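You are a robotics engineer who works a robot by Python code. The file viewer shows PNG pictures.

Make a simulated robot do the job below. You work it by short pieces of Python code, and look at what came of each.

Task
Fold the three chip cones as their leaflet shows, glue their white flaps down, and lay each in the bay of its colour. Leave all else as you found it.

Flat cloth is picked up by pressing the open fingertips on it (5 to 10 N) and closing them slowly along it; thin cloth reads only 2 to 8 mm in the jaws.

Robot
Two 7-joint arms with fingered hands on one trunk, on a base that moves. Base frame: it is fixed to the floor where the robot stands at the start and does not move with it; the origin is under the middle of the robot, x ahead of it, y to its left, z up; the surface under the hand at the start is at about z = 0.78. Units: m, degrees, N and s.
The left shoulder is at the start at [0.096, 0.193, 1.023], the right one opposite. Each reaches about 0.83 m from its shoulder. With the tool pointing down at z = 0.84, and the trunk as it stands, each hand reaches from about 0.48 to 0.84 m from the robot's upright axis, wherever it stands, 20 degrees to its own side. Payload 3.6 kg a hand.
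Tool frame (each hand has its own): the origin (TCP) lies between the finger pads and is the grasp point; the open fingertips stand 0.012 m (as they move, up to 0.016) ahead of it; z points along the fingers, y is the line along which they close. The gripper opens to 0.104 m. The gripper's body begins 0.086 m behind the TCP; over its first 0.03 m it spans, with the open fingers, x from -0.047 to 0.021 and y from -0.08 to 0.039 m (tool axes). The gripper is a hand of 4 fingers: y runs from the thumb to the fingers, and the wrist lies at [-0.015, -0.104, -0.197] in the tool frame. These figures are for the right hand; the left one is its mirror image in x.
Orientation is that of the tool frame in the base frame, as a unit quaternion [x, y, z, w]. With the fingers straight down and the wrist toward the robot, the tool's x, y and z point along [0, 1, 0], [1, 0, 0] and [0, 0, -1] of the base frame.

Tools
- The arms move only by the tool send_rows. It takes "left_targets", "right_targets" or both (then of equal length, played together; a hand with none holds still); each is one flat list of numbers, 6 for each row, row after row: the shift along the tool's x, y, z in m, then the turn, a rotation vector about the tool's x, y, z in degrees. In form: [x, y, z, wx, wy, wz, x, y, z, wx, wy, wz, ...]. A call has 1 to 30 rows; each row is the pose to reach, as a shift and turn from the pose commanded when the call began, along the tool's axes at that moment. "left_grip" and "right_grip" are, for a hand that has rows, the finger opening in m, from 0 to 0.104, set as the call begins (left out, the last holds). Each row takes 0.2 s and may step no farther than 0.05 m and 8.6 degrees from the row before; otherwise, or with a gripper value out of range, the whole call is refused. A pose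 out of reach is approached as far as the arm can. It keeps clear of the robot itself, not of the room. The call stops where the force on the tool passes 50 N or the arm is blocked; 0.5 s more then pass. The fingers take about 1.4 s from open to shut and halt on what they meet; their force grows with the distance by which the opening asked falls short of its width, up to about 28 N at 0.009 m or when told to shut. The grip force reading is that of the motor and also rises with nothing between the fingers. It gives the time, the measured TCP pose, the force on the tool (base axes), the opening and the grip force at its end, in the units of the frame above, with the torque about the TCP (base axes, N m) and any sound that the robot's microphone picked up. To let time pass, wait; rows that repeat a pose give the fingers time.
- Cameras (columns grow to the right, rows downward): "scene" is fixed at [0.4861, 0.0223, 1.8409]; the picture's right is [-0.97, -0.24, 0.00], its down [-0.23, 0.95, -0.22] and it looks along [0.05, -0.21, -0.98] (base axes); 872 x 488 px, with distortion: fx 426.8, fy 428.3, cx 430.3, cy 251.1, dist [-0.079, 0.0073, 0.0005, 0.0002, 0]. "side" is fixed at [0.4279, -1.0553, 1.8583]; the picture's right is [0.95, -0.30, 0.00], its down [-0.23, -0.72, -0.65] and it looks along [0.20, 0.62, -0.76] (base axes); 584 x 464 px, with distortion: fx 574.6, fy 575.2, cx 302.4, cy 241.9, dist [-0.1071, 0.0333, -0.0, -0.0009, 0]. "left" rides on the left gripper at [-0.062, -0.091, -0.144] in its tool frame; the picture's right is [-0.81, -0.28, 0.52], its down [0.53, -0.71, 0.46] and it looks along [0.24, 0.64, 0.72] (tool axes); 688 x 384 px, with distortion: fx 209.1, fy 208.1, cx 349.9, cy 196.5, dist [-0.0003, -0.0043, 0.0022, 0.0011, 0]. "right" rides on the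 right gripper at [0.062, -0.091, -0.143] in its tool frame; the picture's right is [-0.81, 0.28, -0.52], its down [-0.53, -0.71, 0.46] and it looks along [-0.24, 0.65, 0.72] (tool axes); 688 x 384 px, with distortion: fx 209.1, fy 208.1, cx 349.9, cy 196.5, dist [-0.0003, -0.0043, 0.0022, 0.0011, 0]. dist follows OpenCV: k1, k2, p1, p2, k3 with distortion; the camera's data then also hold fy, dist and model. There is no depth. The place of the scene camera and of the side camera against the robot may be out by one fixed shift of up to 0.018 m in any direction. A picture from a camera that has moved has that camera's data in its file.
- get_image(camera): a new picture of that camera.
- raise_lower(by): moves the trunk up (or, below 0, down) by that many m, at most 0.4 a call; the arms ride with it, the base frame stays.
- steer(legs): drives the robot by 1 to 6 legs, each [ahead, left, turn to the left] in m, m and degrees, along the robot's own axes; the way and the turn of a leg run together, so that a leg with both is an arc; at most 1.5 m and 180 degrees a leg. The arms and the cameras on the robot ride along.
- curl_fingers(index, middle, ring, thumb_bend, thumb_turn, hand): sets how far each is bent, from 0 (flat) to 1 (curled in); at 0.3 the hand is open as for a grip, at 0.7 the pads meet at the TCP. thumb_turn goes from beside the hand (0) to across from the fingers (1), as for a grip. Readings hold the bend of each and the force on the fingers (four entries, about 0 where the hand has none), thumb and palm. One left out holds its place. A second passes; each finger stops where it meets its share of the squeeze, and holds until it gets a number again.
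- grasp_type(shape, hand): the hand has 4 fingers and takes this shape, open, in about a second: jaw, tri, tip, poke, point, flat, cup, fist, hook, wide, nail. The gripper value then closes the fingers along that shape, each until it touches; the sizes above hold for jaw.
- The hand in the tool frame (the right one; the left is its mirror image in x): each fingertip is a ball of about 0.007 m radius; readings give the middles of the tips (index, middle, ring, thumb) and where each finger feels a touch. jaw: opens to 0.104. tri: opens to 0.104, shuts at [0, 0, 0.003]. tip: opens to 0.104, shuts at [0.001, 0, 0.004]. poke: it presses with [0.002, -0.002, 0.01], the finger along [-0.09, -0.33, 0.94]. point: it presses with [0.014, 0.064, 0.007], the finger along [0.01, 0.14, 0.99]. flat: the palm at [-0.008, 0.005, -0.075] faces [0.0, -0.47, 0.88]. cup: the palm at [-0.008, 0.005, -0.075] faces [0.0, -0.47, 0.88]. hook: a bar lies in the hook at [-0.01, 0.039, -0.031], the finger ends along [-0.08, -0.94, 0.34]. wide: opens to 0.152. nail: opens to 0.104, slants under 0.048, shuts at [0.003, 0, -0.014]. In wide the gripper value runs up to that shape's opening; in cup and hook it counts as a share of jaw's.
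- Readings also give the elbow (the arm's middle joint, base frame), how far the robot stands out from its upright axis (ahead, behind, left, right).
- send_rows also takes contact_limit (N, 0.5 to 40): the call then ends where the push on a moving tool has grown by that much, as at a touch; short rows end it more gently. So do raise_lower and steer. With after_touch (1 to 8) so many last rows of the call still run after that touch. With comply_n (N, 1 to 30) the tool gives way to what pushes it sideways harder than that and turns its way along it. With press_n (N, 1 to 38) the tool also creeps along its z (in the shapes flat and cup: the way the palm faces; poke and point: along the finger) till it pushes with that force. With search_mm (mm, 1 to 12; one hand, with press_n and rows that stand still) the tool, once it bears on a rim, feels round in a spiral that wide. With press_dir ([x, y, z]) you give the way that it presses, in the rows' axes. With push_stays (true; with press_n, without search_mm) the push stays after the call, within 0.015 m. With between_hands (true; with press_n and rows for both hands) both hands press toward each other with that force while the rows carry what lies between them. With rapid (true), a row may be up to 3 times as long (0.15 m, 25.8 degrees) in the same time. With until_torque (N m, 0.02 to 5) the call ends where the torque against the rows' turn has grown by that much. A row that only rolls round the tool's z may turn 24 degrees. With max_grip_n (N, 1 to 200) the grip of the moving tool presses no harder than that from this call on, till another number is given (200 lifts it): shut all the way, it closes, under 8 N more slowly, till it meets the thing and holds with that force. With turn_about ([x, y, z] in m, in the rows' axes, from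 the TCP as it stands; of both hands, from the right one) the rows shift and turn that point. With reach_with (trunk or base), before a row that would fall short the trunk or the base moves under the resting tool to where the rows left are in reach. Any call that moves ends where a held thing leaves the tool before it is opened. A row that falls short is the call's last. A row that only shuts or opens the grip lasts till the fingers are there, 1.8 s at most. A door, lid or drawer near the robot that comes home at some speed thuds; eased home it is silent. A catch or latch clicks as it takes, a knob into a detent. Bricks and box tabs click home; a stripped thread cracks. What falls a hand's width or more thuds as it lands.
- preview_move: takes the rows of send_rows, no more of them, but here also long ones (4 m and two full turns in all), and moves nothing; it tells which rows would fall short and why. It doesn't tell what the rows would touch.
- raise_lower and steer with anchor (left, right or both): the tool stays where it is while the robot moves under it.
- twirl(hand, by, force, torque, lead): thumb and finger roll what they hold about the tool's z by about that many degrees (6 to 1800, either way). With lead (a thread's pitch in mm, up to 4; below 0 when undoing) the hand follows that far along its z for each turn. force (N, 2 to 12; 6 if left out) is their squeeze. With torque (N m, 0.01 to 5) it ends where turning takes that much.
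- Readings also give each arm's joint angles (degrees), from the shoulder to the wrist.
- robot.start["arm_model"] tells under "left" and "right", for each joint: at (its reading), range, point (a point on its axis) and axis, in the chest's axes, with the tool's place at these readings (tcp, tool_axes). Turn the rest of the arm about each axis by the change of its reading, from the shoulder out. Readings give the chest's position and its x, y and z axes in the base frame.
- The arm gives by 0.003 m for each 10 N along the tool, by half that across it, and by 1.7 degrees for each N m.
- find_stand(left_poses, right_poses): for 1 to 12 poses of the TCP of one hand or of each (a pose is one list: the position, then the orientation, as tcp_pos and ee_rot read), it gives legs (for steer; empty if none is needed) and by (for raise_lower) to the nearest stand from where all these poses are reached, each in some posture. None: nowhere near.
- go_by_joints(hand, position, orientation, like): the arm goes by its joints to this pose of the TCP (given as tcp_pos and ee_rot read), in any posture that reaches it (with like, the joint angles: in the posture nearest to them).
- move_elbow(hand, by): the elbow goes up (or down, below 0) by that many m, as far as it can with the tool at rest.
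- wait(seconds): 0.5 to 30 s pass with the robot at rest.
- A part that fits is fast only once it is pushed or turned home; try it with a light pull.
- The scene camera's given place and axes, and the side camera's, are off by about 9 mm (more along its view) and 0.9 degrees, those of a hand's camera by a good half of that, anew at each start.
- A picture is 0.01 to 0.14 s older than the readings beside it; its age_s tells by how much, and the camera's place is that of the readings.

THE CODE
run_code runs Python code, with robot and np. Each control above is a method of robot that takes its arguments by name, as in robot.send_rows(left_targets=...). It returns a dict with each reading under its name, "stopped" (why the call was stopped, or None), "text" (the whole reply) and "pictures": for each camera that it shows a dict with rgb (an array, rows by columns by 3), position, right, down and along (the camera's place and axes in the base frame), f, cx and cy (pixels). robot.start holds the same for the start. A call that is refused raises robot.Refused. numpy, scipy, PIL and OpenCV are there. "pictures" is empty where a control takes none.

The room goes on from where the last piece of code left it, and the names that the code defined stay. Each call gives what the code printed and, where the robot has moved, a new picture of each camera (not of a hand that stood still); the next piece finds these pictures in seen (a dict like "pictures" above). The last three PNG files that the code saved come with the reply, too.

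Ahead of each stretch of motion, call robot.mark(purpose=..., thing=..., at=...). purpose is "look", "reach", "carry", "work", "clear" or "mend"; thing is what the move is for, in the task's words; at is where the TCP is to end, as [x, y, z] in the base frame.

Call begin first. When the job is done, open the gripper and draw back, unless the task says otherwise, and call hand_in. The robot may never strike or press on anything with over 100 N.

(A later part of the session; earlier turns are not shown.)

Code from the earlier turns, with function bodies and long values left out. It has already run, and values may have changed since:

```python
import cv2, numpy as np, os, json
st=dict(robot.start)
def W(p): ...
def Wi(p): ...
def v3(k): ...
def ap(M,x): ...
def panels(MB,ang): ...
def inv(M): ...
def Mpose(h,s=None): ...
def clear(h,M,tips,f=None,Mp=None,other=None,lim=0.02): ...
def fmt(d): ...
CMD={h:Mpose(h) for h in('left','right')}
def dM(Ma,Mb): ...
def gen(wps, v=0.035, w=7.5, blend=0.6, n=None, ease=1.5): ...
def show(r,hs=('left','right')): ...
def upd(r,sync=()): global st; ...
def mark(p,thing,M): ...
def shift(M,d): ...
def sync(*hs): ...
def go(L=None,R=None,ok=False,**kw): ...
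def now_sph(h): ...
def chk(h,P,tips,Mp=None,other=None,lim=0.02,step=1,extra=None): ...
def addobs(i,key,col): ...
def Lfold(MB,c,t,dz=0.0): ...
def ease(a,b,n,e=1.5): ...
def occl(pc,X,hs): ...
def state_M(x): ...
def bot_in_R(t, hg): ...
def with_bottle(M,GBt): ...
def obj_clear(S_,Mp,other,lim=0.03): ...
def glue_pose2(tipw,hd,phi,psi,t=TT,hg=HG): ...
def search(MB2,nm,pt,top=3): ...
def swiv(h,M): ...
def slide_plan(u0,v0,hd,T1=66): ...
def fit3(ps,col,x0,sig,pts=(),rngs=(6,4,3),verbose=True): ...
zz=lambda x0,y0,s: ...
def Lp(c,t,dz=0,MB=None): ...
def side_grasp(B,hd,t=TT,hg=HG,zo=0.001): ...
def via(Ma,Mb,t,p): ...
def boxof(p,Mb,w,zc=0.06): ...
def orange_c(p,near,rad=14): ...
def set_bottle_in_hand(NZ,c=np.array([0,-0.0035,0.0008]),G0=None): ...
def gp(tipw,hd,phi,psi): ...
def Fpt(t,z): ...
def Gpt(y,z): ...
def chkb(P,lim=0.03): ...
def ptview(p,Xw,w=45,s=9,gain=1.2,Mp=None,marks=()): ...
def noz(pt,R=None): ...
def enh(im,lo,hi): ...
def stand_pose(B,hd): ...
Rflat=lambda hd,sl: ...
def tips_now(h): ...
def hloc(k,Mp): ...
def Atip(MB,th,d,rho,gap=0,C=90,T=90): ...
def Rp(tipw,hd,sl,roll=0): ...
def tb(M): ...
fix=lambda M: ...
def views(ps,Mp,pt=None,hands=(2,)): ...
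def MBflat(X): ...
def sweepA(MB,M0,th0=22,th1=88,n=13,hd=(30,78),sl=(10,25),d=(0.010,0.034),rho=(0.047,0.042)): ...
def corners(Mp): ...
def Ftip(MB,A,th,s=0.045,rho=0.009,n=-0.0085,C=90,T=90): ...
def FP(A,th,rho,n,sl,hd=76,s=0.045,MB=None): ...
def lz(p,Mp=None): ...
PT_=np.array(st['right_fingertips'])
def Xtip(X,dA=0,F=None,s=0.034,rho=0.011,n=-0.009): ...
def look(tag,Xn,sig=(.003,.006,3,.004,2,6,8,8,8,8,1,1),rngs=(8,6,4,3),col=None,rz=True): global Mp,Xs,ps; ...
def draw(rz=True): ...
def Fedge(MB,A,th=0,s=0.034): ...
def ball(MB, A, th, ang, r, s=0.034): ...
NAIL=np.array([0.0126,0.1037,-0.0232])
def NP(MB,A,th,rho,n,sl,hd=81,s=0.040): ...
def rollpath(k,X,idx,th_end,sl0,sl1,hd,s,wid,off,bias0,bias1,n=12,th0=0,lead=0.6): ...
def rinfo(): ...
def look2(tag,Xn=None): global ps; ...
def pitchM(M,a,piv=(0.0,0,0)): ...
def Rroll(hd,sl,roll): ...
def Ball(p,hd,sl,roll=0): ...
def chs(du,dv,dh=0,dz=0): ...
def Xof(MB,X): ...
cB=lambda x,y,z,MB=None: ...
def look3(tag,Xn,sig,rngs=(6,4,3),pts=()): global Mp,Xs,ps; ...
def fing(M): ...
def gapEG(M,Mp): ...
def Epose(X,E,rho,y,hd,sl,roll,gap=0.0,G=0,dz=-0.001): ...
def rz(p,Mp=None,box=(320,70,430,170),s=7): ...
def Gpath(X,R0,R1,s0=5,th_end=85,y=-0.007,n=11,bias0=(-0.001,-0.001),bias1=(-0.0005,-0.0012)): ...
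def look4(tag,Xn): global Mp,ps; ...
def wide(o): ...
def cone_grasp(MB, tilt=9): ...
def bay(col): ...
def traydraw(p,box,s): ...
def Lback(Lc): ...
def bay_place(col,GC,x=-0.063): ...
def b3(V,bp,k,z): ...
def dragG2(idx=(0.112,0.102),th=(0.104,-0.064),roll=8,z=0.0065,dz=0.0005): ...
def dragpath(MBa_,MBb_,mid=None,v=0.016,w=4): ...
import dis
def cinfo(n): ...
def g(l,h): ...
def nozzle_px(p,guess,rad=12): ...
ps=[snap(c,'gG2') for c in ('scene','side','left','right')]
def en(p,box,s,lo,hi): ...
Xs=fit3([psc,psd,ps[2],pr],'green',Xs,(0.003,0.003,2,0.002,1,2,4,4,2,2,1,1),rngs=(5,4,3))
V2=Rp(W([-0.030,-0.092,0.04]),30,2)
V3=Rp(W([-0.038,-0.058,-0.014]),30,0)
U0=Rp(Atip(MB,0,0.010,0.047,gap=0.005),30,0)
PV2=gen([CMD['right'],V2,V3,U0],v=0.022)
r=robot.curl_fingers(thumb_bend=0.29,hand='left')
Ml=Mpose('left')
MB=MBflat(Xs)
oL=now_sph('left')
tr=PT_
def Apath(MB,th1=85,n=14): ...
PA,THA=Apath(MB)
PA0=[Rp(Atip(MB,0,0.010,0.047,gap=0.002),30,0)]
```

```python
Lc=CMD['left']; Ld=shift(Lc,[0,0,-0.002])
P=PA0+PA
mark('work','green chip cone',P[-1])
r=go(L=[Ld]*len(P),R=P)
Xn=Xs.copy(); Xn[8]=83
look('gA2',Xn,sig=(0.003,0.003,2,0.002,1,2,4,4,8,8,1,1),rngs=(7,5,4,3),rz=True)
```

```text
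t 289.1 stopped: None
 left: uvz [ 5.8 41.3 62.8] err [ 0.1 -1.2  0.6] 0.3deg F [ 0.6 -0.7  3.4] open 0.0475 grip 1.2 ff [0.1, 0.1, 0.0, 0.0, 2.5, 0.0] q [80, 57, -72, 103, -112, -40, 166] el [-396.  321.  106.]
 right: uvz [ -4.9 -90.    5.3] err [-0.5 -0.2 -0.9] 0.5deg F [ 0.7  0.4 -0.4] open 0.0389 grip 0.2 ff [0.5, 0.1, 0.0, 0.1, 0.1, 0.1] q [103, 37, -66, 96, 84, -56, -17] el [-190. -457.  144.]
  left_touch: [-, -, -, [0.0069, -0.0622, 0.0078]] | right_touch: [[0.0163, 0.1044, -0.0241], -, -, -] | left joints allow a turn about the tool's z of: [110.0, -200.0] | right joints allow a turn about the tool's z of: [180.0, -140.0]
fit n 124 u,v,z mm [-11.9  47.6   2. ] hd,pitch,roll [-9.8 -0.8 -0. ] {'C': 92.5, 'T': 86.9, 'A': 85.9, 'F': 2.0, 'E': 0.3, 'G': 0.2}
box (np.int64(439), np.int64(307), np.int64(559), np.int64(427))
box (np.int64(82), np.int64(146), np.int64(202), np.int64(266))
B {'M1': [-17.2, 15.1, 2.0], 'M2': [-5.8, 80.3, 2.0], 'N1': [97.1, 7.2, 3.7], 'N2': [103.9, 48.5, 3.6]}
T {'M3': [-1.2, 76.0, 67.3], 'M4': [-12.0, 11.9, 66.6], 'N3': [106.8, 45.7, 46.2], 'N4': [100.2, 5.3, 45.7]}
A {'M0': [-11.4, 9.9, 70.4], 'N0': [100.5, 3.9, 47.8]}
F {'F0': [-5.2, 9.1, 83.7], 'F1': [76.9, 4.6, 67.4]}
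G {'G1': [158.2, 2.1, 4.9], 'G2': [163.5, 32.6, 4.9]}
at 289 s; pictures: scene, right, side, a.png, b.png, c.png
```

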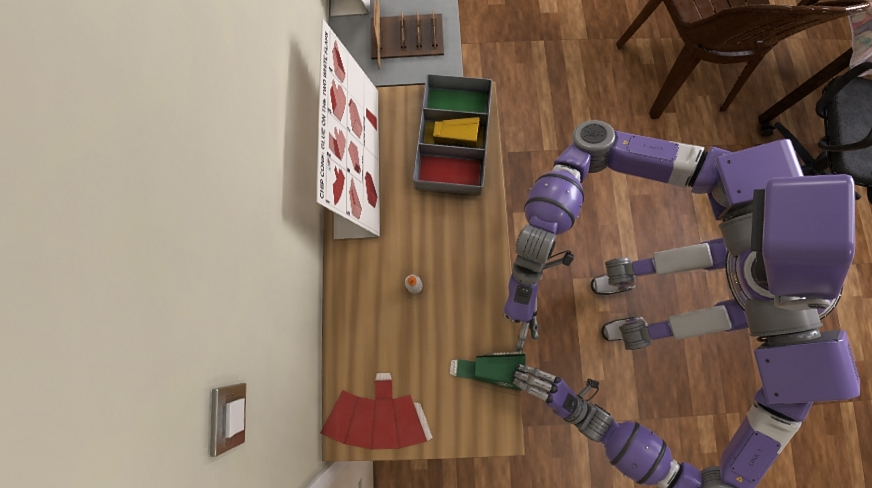

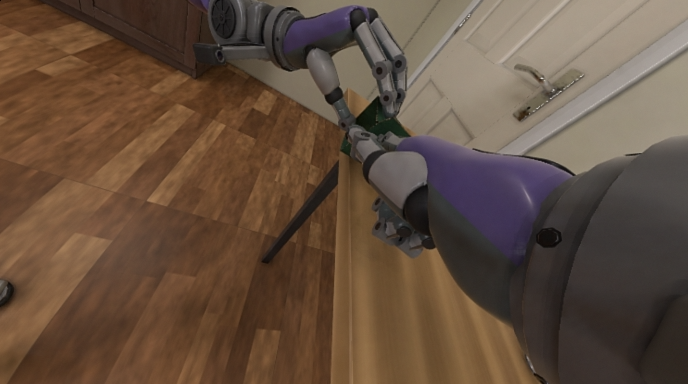

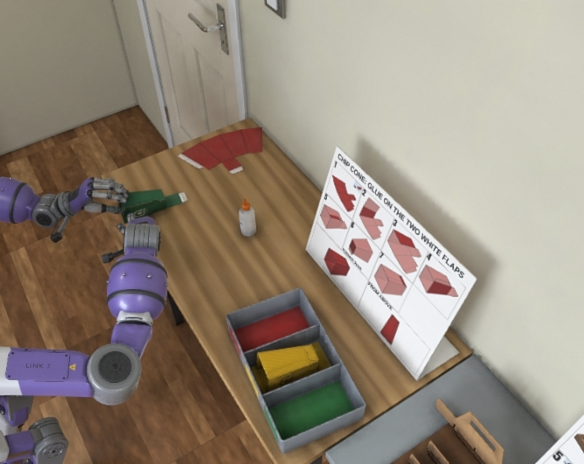

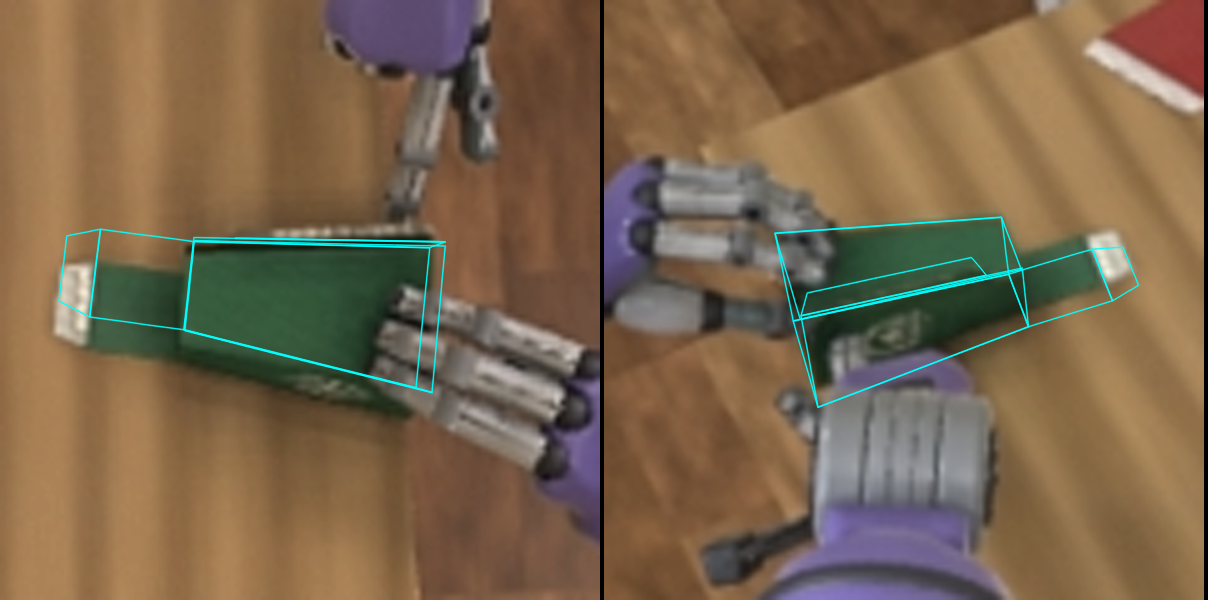

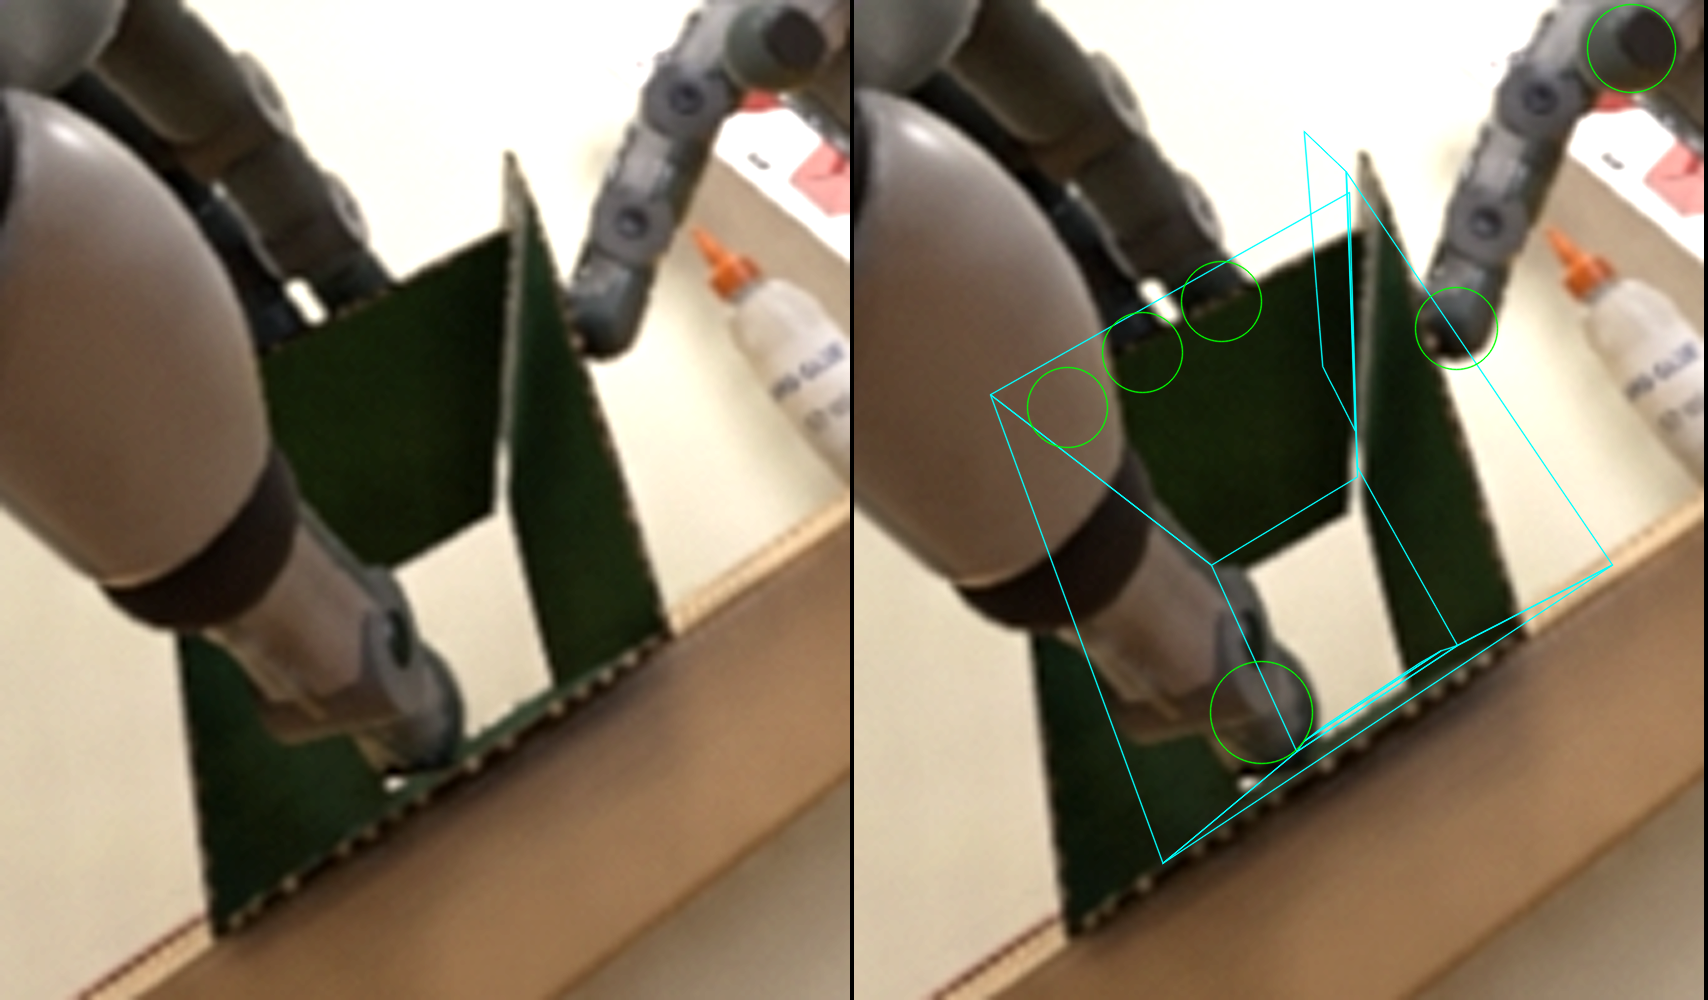

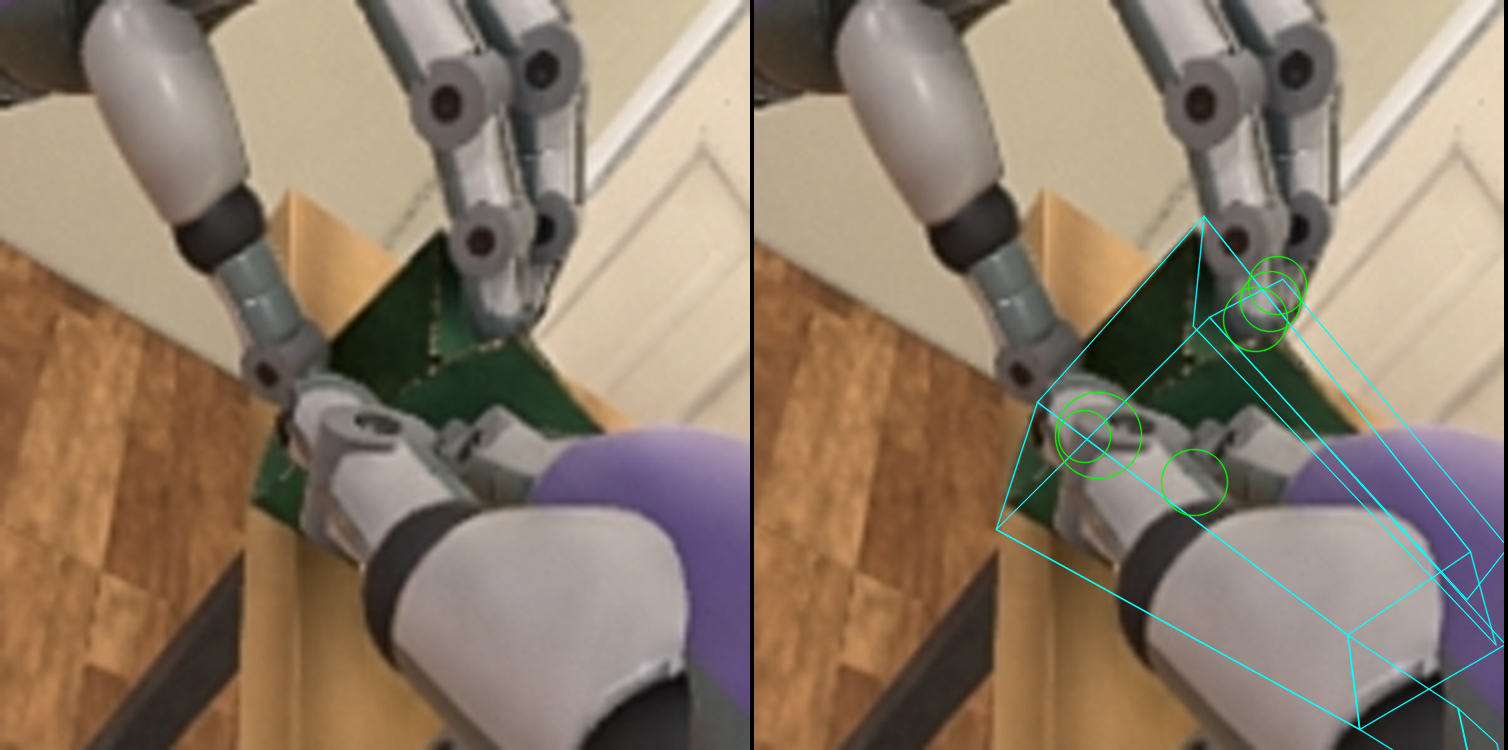

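```python
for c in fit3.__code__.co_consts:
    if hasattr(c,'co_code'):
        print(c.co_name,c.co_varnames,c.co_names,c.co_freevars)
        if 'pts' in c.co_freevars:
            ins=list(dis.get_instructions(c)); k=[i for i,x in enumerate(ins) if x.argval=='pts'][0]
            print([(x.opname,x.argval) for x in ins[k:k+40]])
print(zz(280,170,5)(670,632))
```

```text
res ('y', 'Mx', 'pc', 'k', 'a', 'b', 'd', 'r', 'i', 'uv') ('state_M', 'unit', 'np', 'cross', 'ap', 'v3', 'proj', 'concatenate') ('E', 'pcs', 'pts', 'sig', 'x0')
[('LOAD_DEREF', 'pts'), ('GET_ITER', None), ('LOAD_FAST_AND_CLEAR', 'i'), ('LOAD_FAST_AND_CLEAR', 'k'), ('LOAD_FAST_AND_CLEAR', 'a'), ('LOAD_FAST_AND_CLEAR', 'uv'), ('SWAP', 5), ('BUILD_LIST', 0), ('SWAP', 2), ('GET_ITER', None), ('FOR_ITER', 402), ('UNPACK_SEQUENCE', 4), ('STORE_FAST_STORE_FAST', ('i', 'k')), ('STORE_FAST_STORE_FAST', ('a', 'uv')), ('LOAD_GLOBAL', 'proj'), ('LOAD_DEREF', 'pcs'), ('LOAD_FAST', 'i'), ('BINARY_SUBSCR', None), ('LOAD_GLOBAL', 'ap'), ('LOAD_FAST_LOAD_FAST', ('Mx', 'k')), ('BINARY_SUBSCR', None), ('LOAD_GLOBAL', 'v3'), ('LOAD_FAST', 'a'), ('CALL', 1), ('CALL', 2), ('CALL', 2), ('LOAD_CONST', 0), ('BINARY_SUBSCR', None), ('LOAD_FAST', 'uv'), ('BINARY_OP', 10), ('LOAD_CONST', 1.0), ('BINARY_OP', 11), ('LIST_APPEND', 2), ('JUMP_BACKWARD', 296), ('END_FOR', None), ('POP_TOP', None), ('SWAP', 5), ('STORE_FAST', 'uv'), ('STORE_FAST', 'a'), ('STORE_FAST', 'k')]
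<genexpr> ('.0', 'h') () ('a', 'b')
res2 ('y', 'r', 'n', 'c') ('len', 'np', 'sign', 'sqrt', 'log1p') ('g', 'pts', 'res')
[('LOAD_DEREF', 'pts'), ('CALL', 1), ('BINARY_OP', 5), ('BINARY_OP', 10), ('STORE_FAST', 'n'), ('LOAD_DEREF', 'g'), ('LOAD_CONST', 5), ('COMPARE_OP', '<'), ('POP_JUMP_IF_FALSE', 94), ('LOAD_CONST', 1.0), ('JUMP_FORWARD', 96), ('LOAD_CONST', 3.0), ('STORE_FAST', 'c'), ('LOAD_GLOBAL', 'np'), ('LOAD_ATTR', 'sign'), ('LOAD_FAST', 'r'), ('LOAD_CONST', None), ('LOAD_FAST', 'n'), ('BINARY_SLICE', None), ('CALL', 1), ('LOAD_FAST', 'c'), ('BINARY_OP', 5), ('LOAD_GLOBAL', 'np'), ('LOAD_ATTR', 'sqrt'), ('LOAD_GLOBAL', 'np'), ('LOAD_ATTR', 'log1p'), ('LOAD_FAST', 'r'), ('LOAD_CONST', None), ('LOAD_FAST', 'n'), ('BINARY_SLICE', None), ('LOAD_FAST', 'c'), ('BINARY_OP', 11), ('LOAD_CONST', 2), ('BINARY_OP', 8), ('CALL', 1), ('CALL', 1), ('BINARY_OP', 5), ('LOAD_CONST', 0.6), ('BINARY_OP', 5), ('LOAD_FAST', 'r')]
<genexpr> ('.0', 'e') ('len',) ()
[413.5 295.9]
at 289 s; pictures: none, as the robot has not moved
```

```python
zl=zz(280,170,5)
pts=[(2,'B','M1',zl(670,632)),(2,'B','M2',zl(215,938)),(2,'B','N1',zl(556,692)),(2,'T','N4',zl(497,512)),(2,'F','F0',zl(508,152))]
Xn=np.array([-0.009,0.065,-12,0.001,0,0,105,76,72,2,0,0.])
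Xs=fit3(ps,'green',Xn,(0.005,0.008,4,0.002,1,2,10,10,10,8,1,1),pts=pts,rngs=(6,4,3))
Mp=state_M(Xs); draw(rz=False)
```

```text
fit n 155 u,v,z mm [-8.3 61.1  0.9] hd,pitch,roll [-9.3  0.  -0. ] {'C': 106.0, 'T': 75.5, 'A': 70.0, 'F': 1.7, 'E': 0.1, 'G': 0.0}
box (np.int64(438), np.int64(313), np.int64(558), np.int64(433))
box (np.int64(82), np.int64(142), np.int64(202), np.int64(262))
B {'M1': [-13.2, 28.5, 1.0], 'M2': [-2.4, 93.8, 0.9], 'N1': [101.1, 21.6, 1.0], 'N2': [107.6, 63.0, 0.9]}
T {'M3': [-0.9, 74.8, 63.7], 'M4': [-8.7, 10.4, 60.5], 'N3': [108.5, 50.6, 41.8], 'N4': [103.8, 9.9, 39.8]}
A {'M0': [-7.6, 4.7, 65.3], 'N0': [104.5, 6.3, 42.5]}
F {'F0': [-1.4, 0.2, 77.9], 'F1': [80.8, 1.3, 61.4]}
G {'G1': [162.3, 17.0, 1.0], 'G2': [167.3, 47.6, 1.0]}
at 289 s; pictures: a.png, b.png
```

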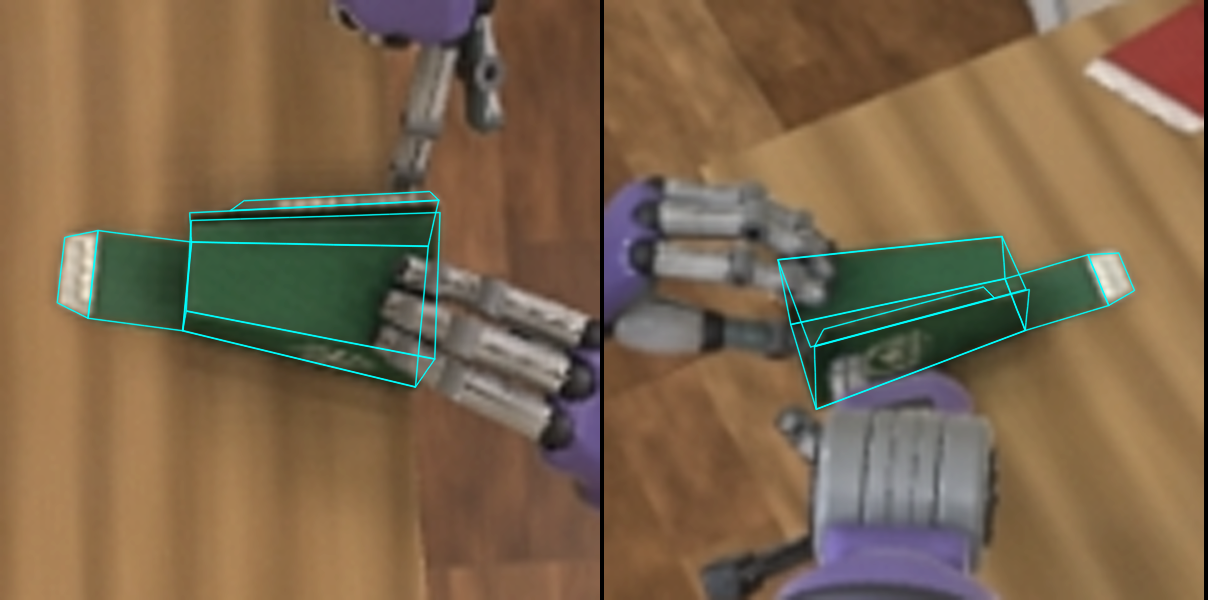

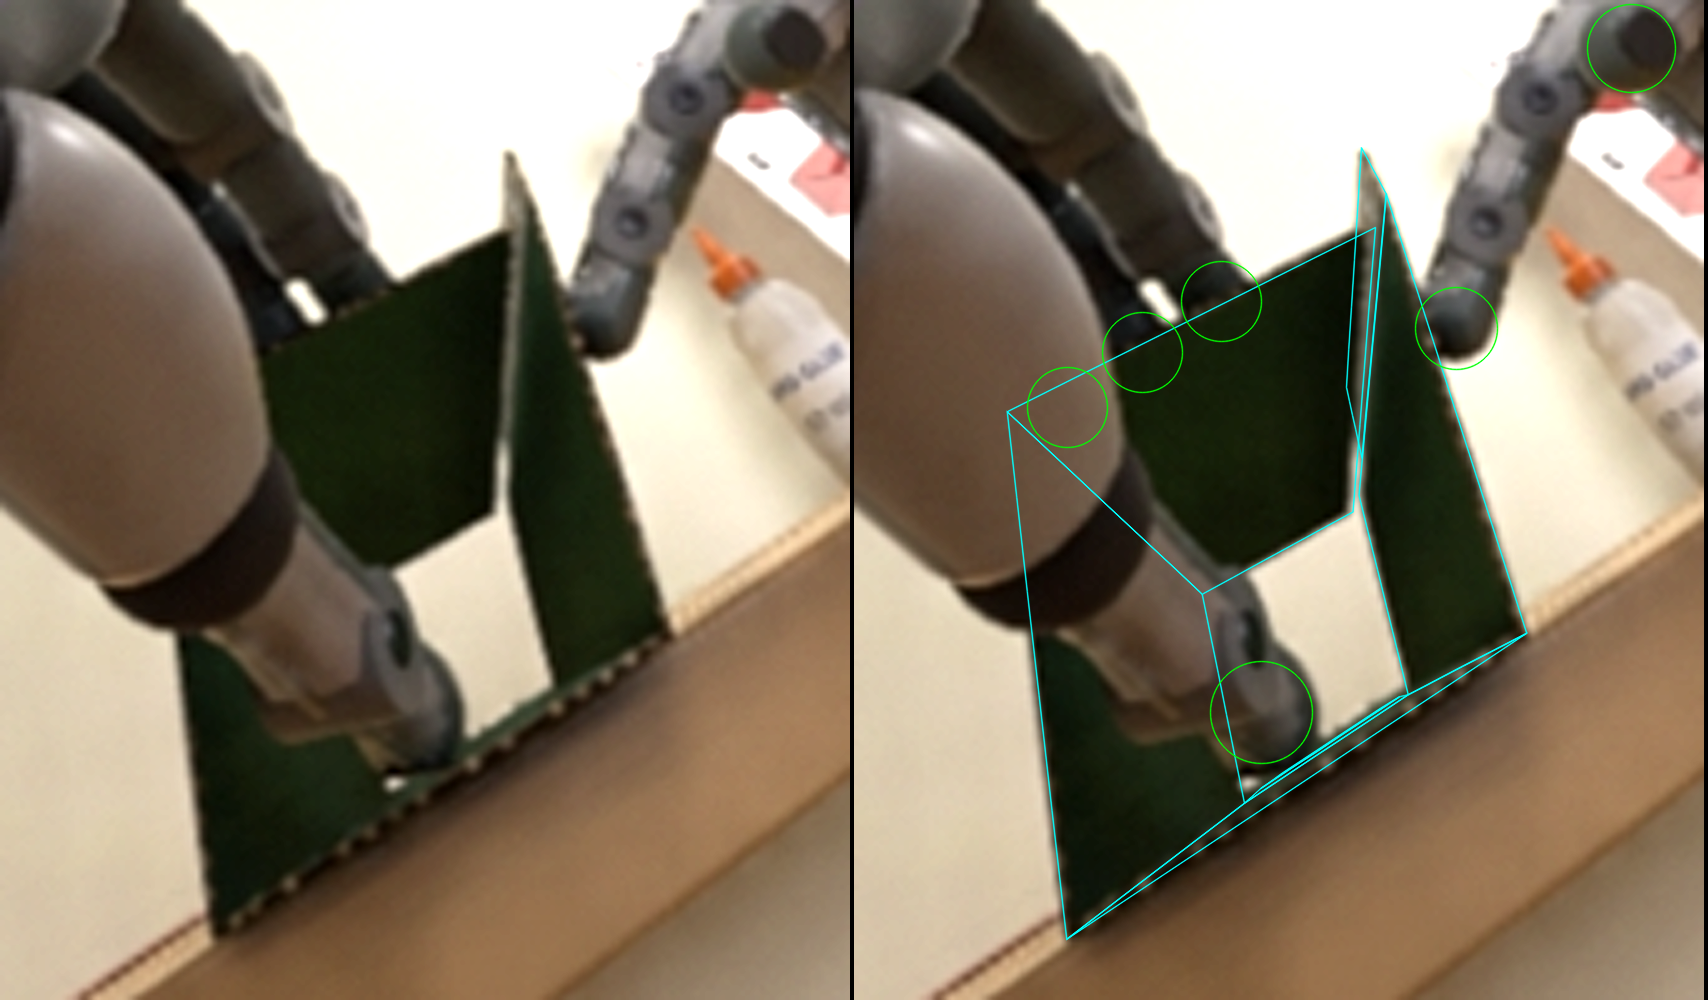

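```python
MB=MBflat(Xs); XA2=Xs.copy()
Mr=Mpose('right'); oL=now_sph('left')
print((Wi(ap(Mr,PT_[0]))*1e3).round(1),(Wi(Atip(MB,70,0.018,0.05))*1e3).round(1))
for A_ in (20,25,30,35,43):
    M=NP(MB,A_,0,0.0135,-0.0008,13)
    print(A_,'nail',(Wi(ap(M,NAIL))*1e3).round(1),'tip',(Wi(ap(M,PT_[0]))*1e3).round(1),fmt(clear('right',M,PT_,Mp=panels(MB,dict(C=106,T=75,A=A_)),other=oL,lim=0.03)))
```

```text
[ 6.1  1.5 43.8] [ 8.6  2.  45.1]
20 nail [ 31.5 -43.4  25.3] tip [ 30.5 -51.1  24.8] table:8(mid4) A:13(idx7) F:-0(idx7)
25 nail [ 31.7 -41.   31.2] tip [ 30.7 -48.8  30.7] table:14(mid4) A:13(idx7) F:-0(idx7)
30 nail [ 31.9 -38.1  36.9] tip [ 30.8 -45.9  36.4] table:20(mid4) A:13(idx7) F:-0(idx7)
35 nail [ 32.1 -34.7  42.3] tip [ 31.  -42.5  41.9] table:25(mid4) A:13(idx7) F:-0(idx7)
43 nail [ 32.4 -28.4  50.3] tip [ 31.4 -36.2  49.9] A:12(idx7) F:0(idx7)
at 289 s; pictures: none, as the robot has not moved
```

```python
Rc=CMD['right']
Q1=Rp(W([0.008,-0.036,0.034]),78,15); Q2=Rp(W([0.024,-0.060,0.033]),81,13)
PQ=gen([Rc,Q1,Q2],v=0.012)
chk('right',PQ,PT_,other=oL); print(len(PQ))
mark('clear','green chip cone',Q2)
r=go(R=PQ)
Xn=Xs.copy(); Xn[8]=33
look('gA3',Xn,sig=(0.003,0.005,2,0.002,1,2,6,6,15,5,1,1),rngs=(12,8,5,3),rz=False)
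```

```text
right 8 rows margin 48 maxstep 5 (array([103.,  37., -66.,  96.,  85., -56., -18.]), array([ 95.,  41., -57.,  86., 100., -58., -45.]))
    table:16(mid4@7)
8
t 290.1 stopped: stopped in row 2 (left hand): the held thing left the tool; the commanded pose is now the measured one
 right: uvz [ -5.3 -90.3   5.4] err [-28.1  56.9  21.2] 8.7deg F [-0.6 -0.4 -0.9] open 0.039 grip 0.0 ff [0.4, 0.1, 0.0, 0.0, 0.1, 0.0] q [103, 37, -66, 96, 84, -56, -17] el [-188. -455.  143.]
  left_touch: [-, -, -, [0.0027, -0.0636, 0.0075]] | right_touch: [[0.0156, 0.104, -0.0237], -, -, -] | right joints allow a turn about the tool's z of: [180.0, -140.0] | stopped in row 2 (left hand): the held thing left the tool; the commanded pose is now the measured one
Traceback (most recent call last):
  File "code187", line 6, in <module>
    r=go(R=PQ)
  File "code31", line 5, in go
    if r['stopped'] and not ok: raise Stop(r['stopped'])
                                ^^^^^^^^^^^^^^^^^^^^^^^^
Stop: stopped in row 2 (left hand): the held thing left the tool; the commanded pose is now the measured one
at 290 s; pictures: scene, side
```

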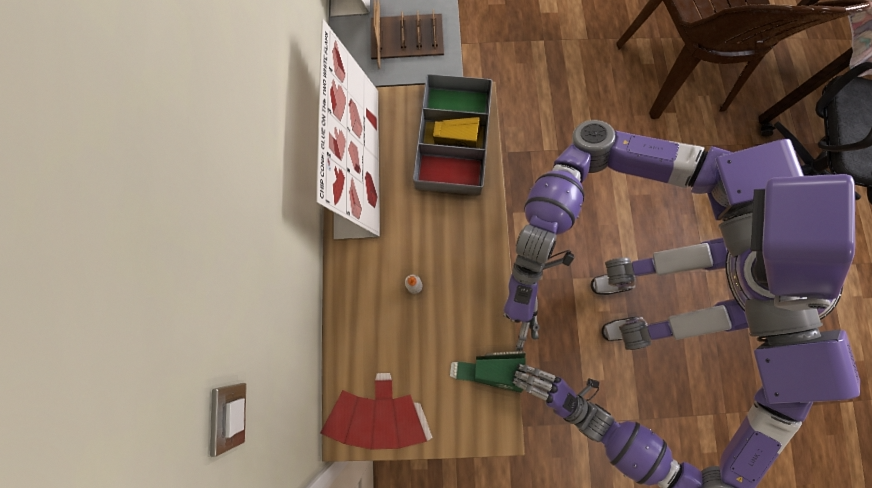

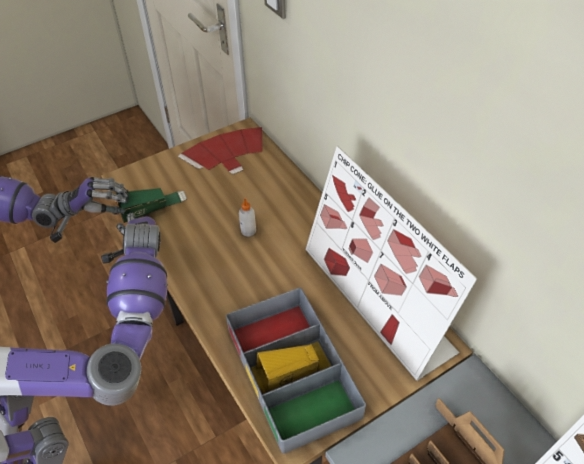

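```python
sync('left','right'); show(r,('left',))
PQ=gen([CMD['right'],Q1,Q2],v=0.012)
r=go(R=PQ,ok=True); show(r,('left',))
Xn=Xs.copy(); Xn[8]=33
look('gA3',Xn,sig=(0.003,0.005,2,0.002,1,2,6,6,15,5,1,1),rngs=(12,8,5,3),rz=False)
```

```text
t 289.1 stopped: None
 left: uvz [ 5.8 41.3 62.8] err [ 0.1 -0.3 -1.2] 0.0deg F [ 0.6 -0.7  3.4] open 0.0475 grip 1.2 ff [0.1, 0.1, 0.0, 0.0, 2.5, 0.0] q [80, 57, -72, 103, -112, -40, 166] el [-396.  321.  106.]
  left_touch: [-, -, -, [0.0069, -0.0622, 0.0078]] | right_touch: [[0.0163, 0.1044, -0.0241], -, -, -] | left joints allow a turn about the tool's z of: [110.0, -200.0] | right joints allow a turn about the tool's z of: [180.0, -140.0]
t 292.7 stopped: None
 right: uvz [  21.8 -145.7  -14.8] err [-0.9  1.5  1. ] 0.3deg F [-0.7 -0.3  0.7] open 0.0388 grip 0.0 ff [0.0, 0.0, 0.1, 0.1, 0.1, 0.0] q [96, 41, -59, 86, 101, -57, -45] el [-208. -479.  123.]
  left_touch: [-, -, -, [0.009, -0.0634, 0.0078]] | right joints allow a turn about the tool's z of: [200.0, -130.0]
t 292.7 stopped: None
 left: uvz [ 6.6 41.1 63.4] err [ 0.9 -0.5 -0.6] 0.2deg F [-0.6 -0.   1.8] open 0.0487 grip 0.6 ff [0.2, 0.1, 0.0, 0.0, 1.4, 0.1] q [80, 58, -72, 103, -112, -39, 166] el [-395.  324.  107.]
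  left_touch: [-, -, -, [0.009, -0.0634, 0.0078]] | right joints allow a turn about the tool's z of: [200.0, -130.0]
fit n 243 u,v,z mm [-8.5 68.4 -0.4] hd,pitch,roll [-8.8 -0.2 -1.8] {'C': 96.2, 'T': 78.8, 'A': 32.2, 'F': -0.9, 'E': 0.1, 'G': 0.0}
box (np.int64(438), np.int64(316), np.int64(558), np.int64(436))
box (np.int64(80), np.int64(141), np.int64(200), np.int64(261))
B {'M1': [-13.2, 35.8, 0.7], 'M2': [-2.9, 101.2, -1.4], 'N1': [101.2, 29.8, 0.7], 'N2': [107.4, 71.2, -0.6]}
T {'M3': [1.7, 94.7, 63.7], 'M4': [-6.2, 30.5, 69.8], 'N3': [110.3, 67.1, 41.8], 'N4': [105.4, 26.5, 45.6]}
A {'M0': [-9.1, -21.3, 39.0], 'N0': [103.6, -7.0, 25.4]}
F {'F0': [-3.2, -32.7, 46.2], 'F1': [79.4, -22.4, 36.4]}
G {'G1': [162.4, 25.8, 0.8], 'G2': [167.2, 56.3, -0.2]}
at 293 s; pictures: scene, right, side, a.png, b.png
```

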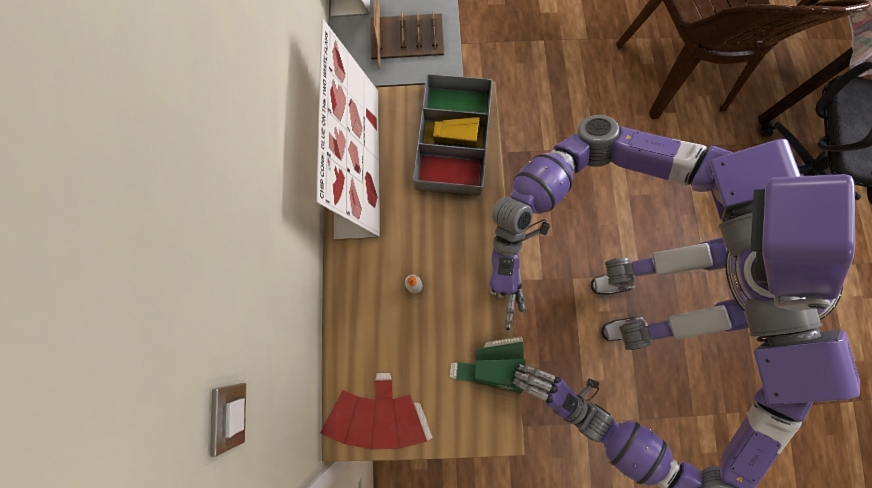

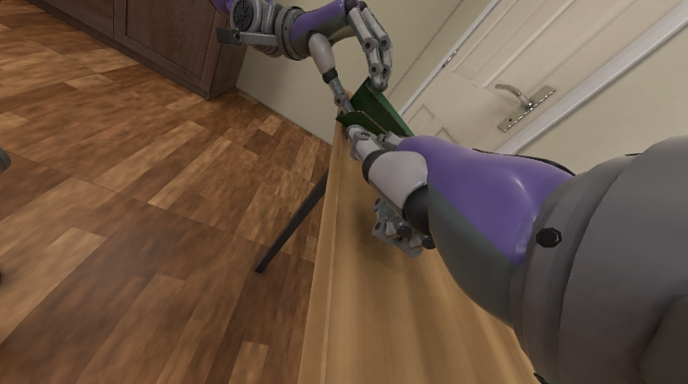

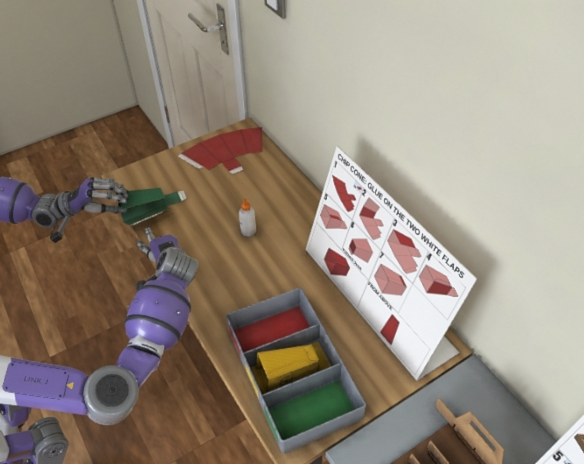

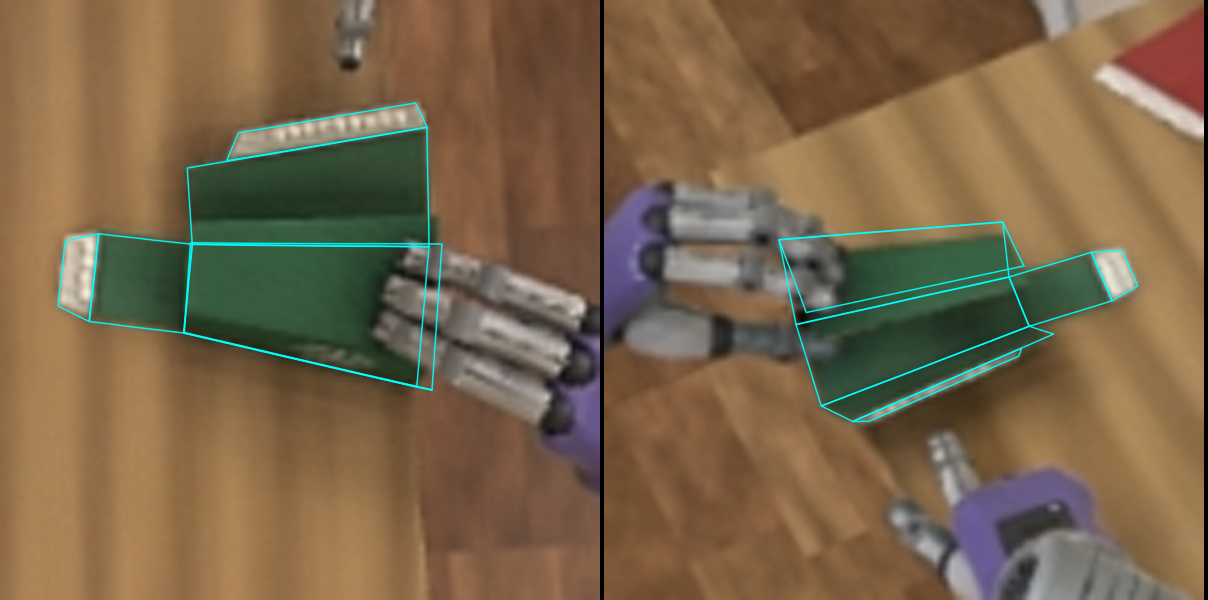

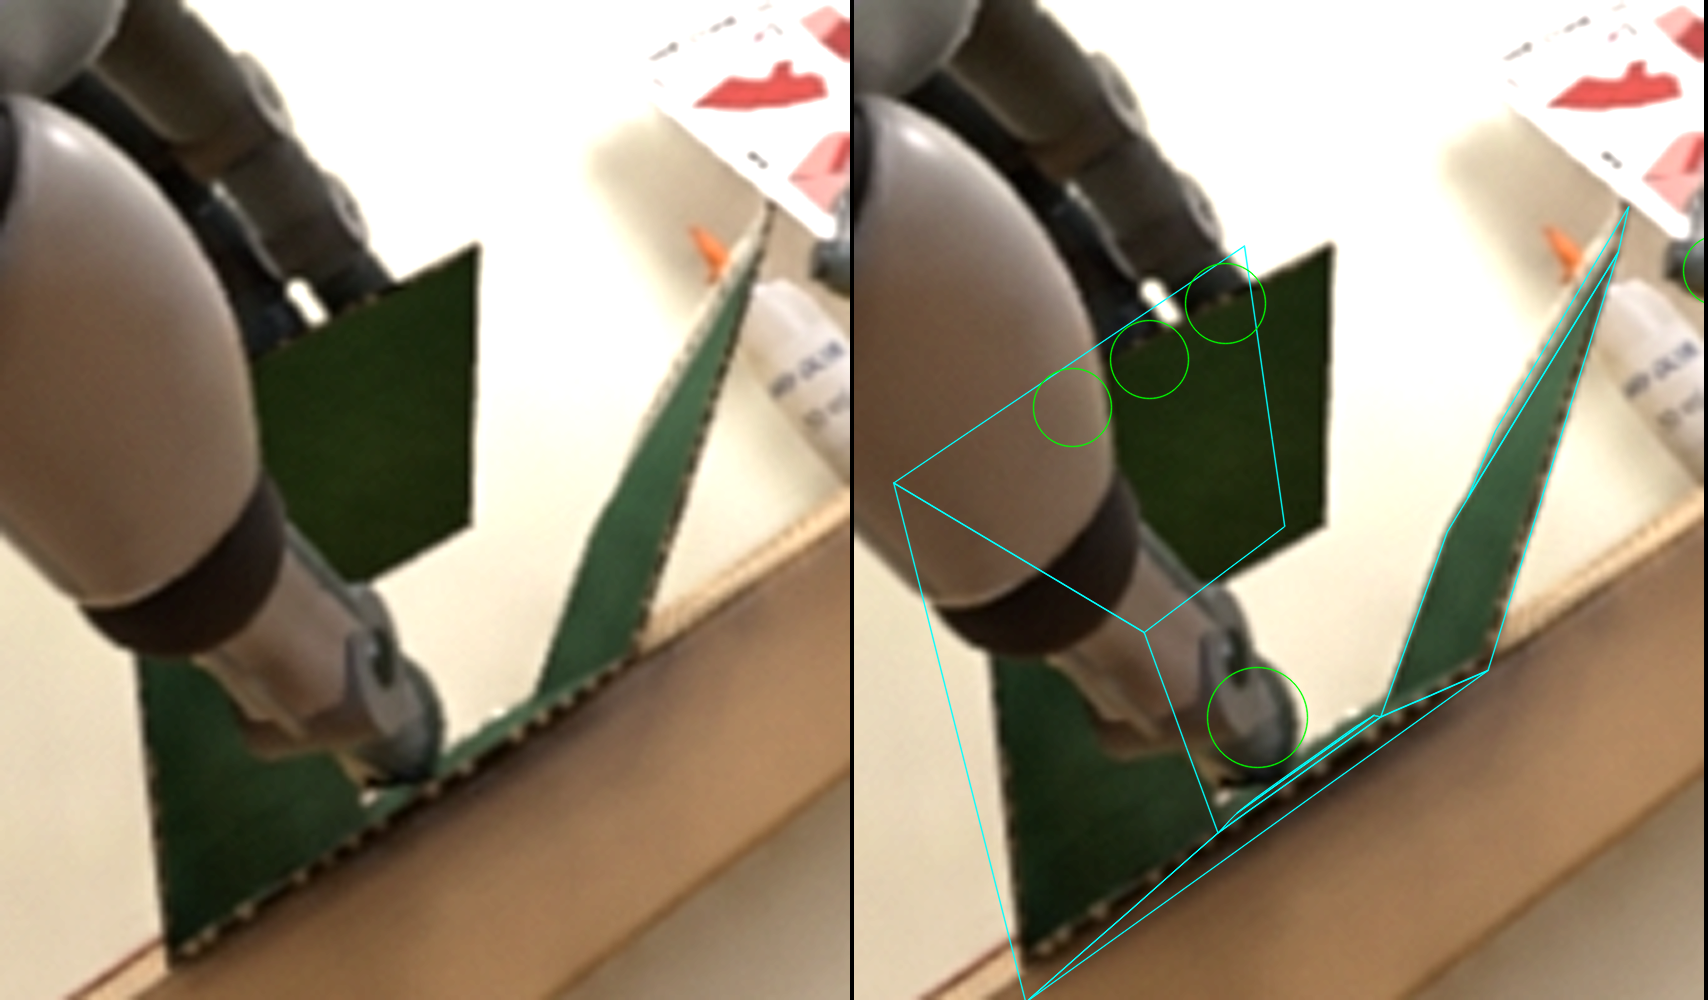

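```python
pts=[(2,'B','M1',zl(635,660)),(2,'B','M2',zl(168,970)),(2,'B','N1',zl(535,702)),(2,'T','N4',zl(472,525)),(2,'T','M4',zl(480,243)),(2,'F','F0',zl(772,205))]
Xn=np.array([-0.0085,0.067,-9,0.001,0,0,107,75,32,0,0,0.])
Xs=fit3(ps,'green',Xn,(0.005,0.008,4,0.001,1,1,10,10,10,8,1,1),pts=pts,rngs=(5,4,3))
Mp=state_M(Xs); draw(rz=False)
Ml=Mpose('left')
print([(ap(inv(Mp['T']),ap(Ml,t))*1e3).round(1) for t in st['left_fingertips']],(ap(inv(Mp['T']),ap(Ml,[0.0008,-0.0059,0.0032]))*1e3).round(1))
print({k:(np.array(v3(k))*1e3).round(1) for k in ('M3','M4','N3','N4')})
```

```text
fit n 261 u,v,z mm [-8.2 67.6  1.3] hd,pitch,roll [-9.2 -0.1  0. ] {'C': 104.6, 'T': 76.1, 'A': 34.6, 'F': -2.1, 'E': -0.0, 'G': 0.0}
box (np.int64(438), np.int64(316), np.int64(558), np.int64(436))
box (np.int64(81), np.int64(141), np.int64(201), np.int64(261))
B {'M1': [-13.2, 35.0, 1.3], 'M2': [-2.5, 100.3, 1.3], 'N1': [101.2, 28.3, 1.5], 'N2': [107.6, 69.7, 1.6]}
T {'M3': [-0.7, 82.7, 64.5], 'M4': [-8.4, 18.3, 62.0], 'N3': [108.7, 58.2, 42.7], 'N4': [104.0, 17.6, 41.1]}
A {'M0': [-9.5, -21.7, 40.1], 'N0': [103.3, -8.3, 26.6]}
F {'F0': [-3.7, -33.3, 47.2], 'F1': [79.0, -23.7, 37.4]}
G {'G1': [162.4, 23.9, 1.7], 'G2': [167.3, 54.4, 1.7]}
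[array([ 45.7, 134.3,  -7.8]), array([ 44.5, 117.5,  -8.1]), array([ 41. , 101.9,  -8.4]), array([ 39.1, 110.2,  50.6])] [ 44.4 127.7   3.1]
{'M3': array([14.3, 97.4,  0. ]), 'M4': array([ 40.7, 156.8,   0. ]), 'N3': array([122.9,  62.3,   0. ]), 'N4': array([139.7,  99.7,   0. ])}
at 293 s; pictures: a.png, b.png
```

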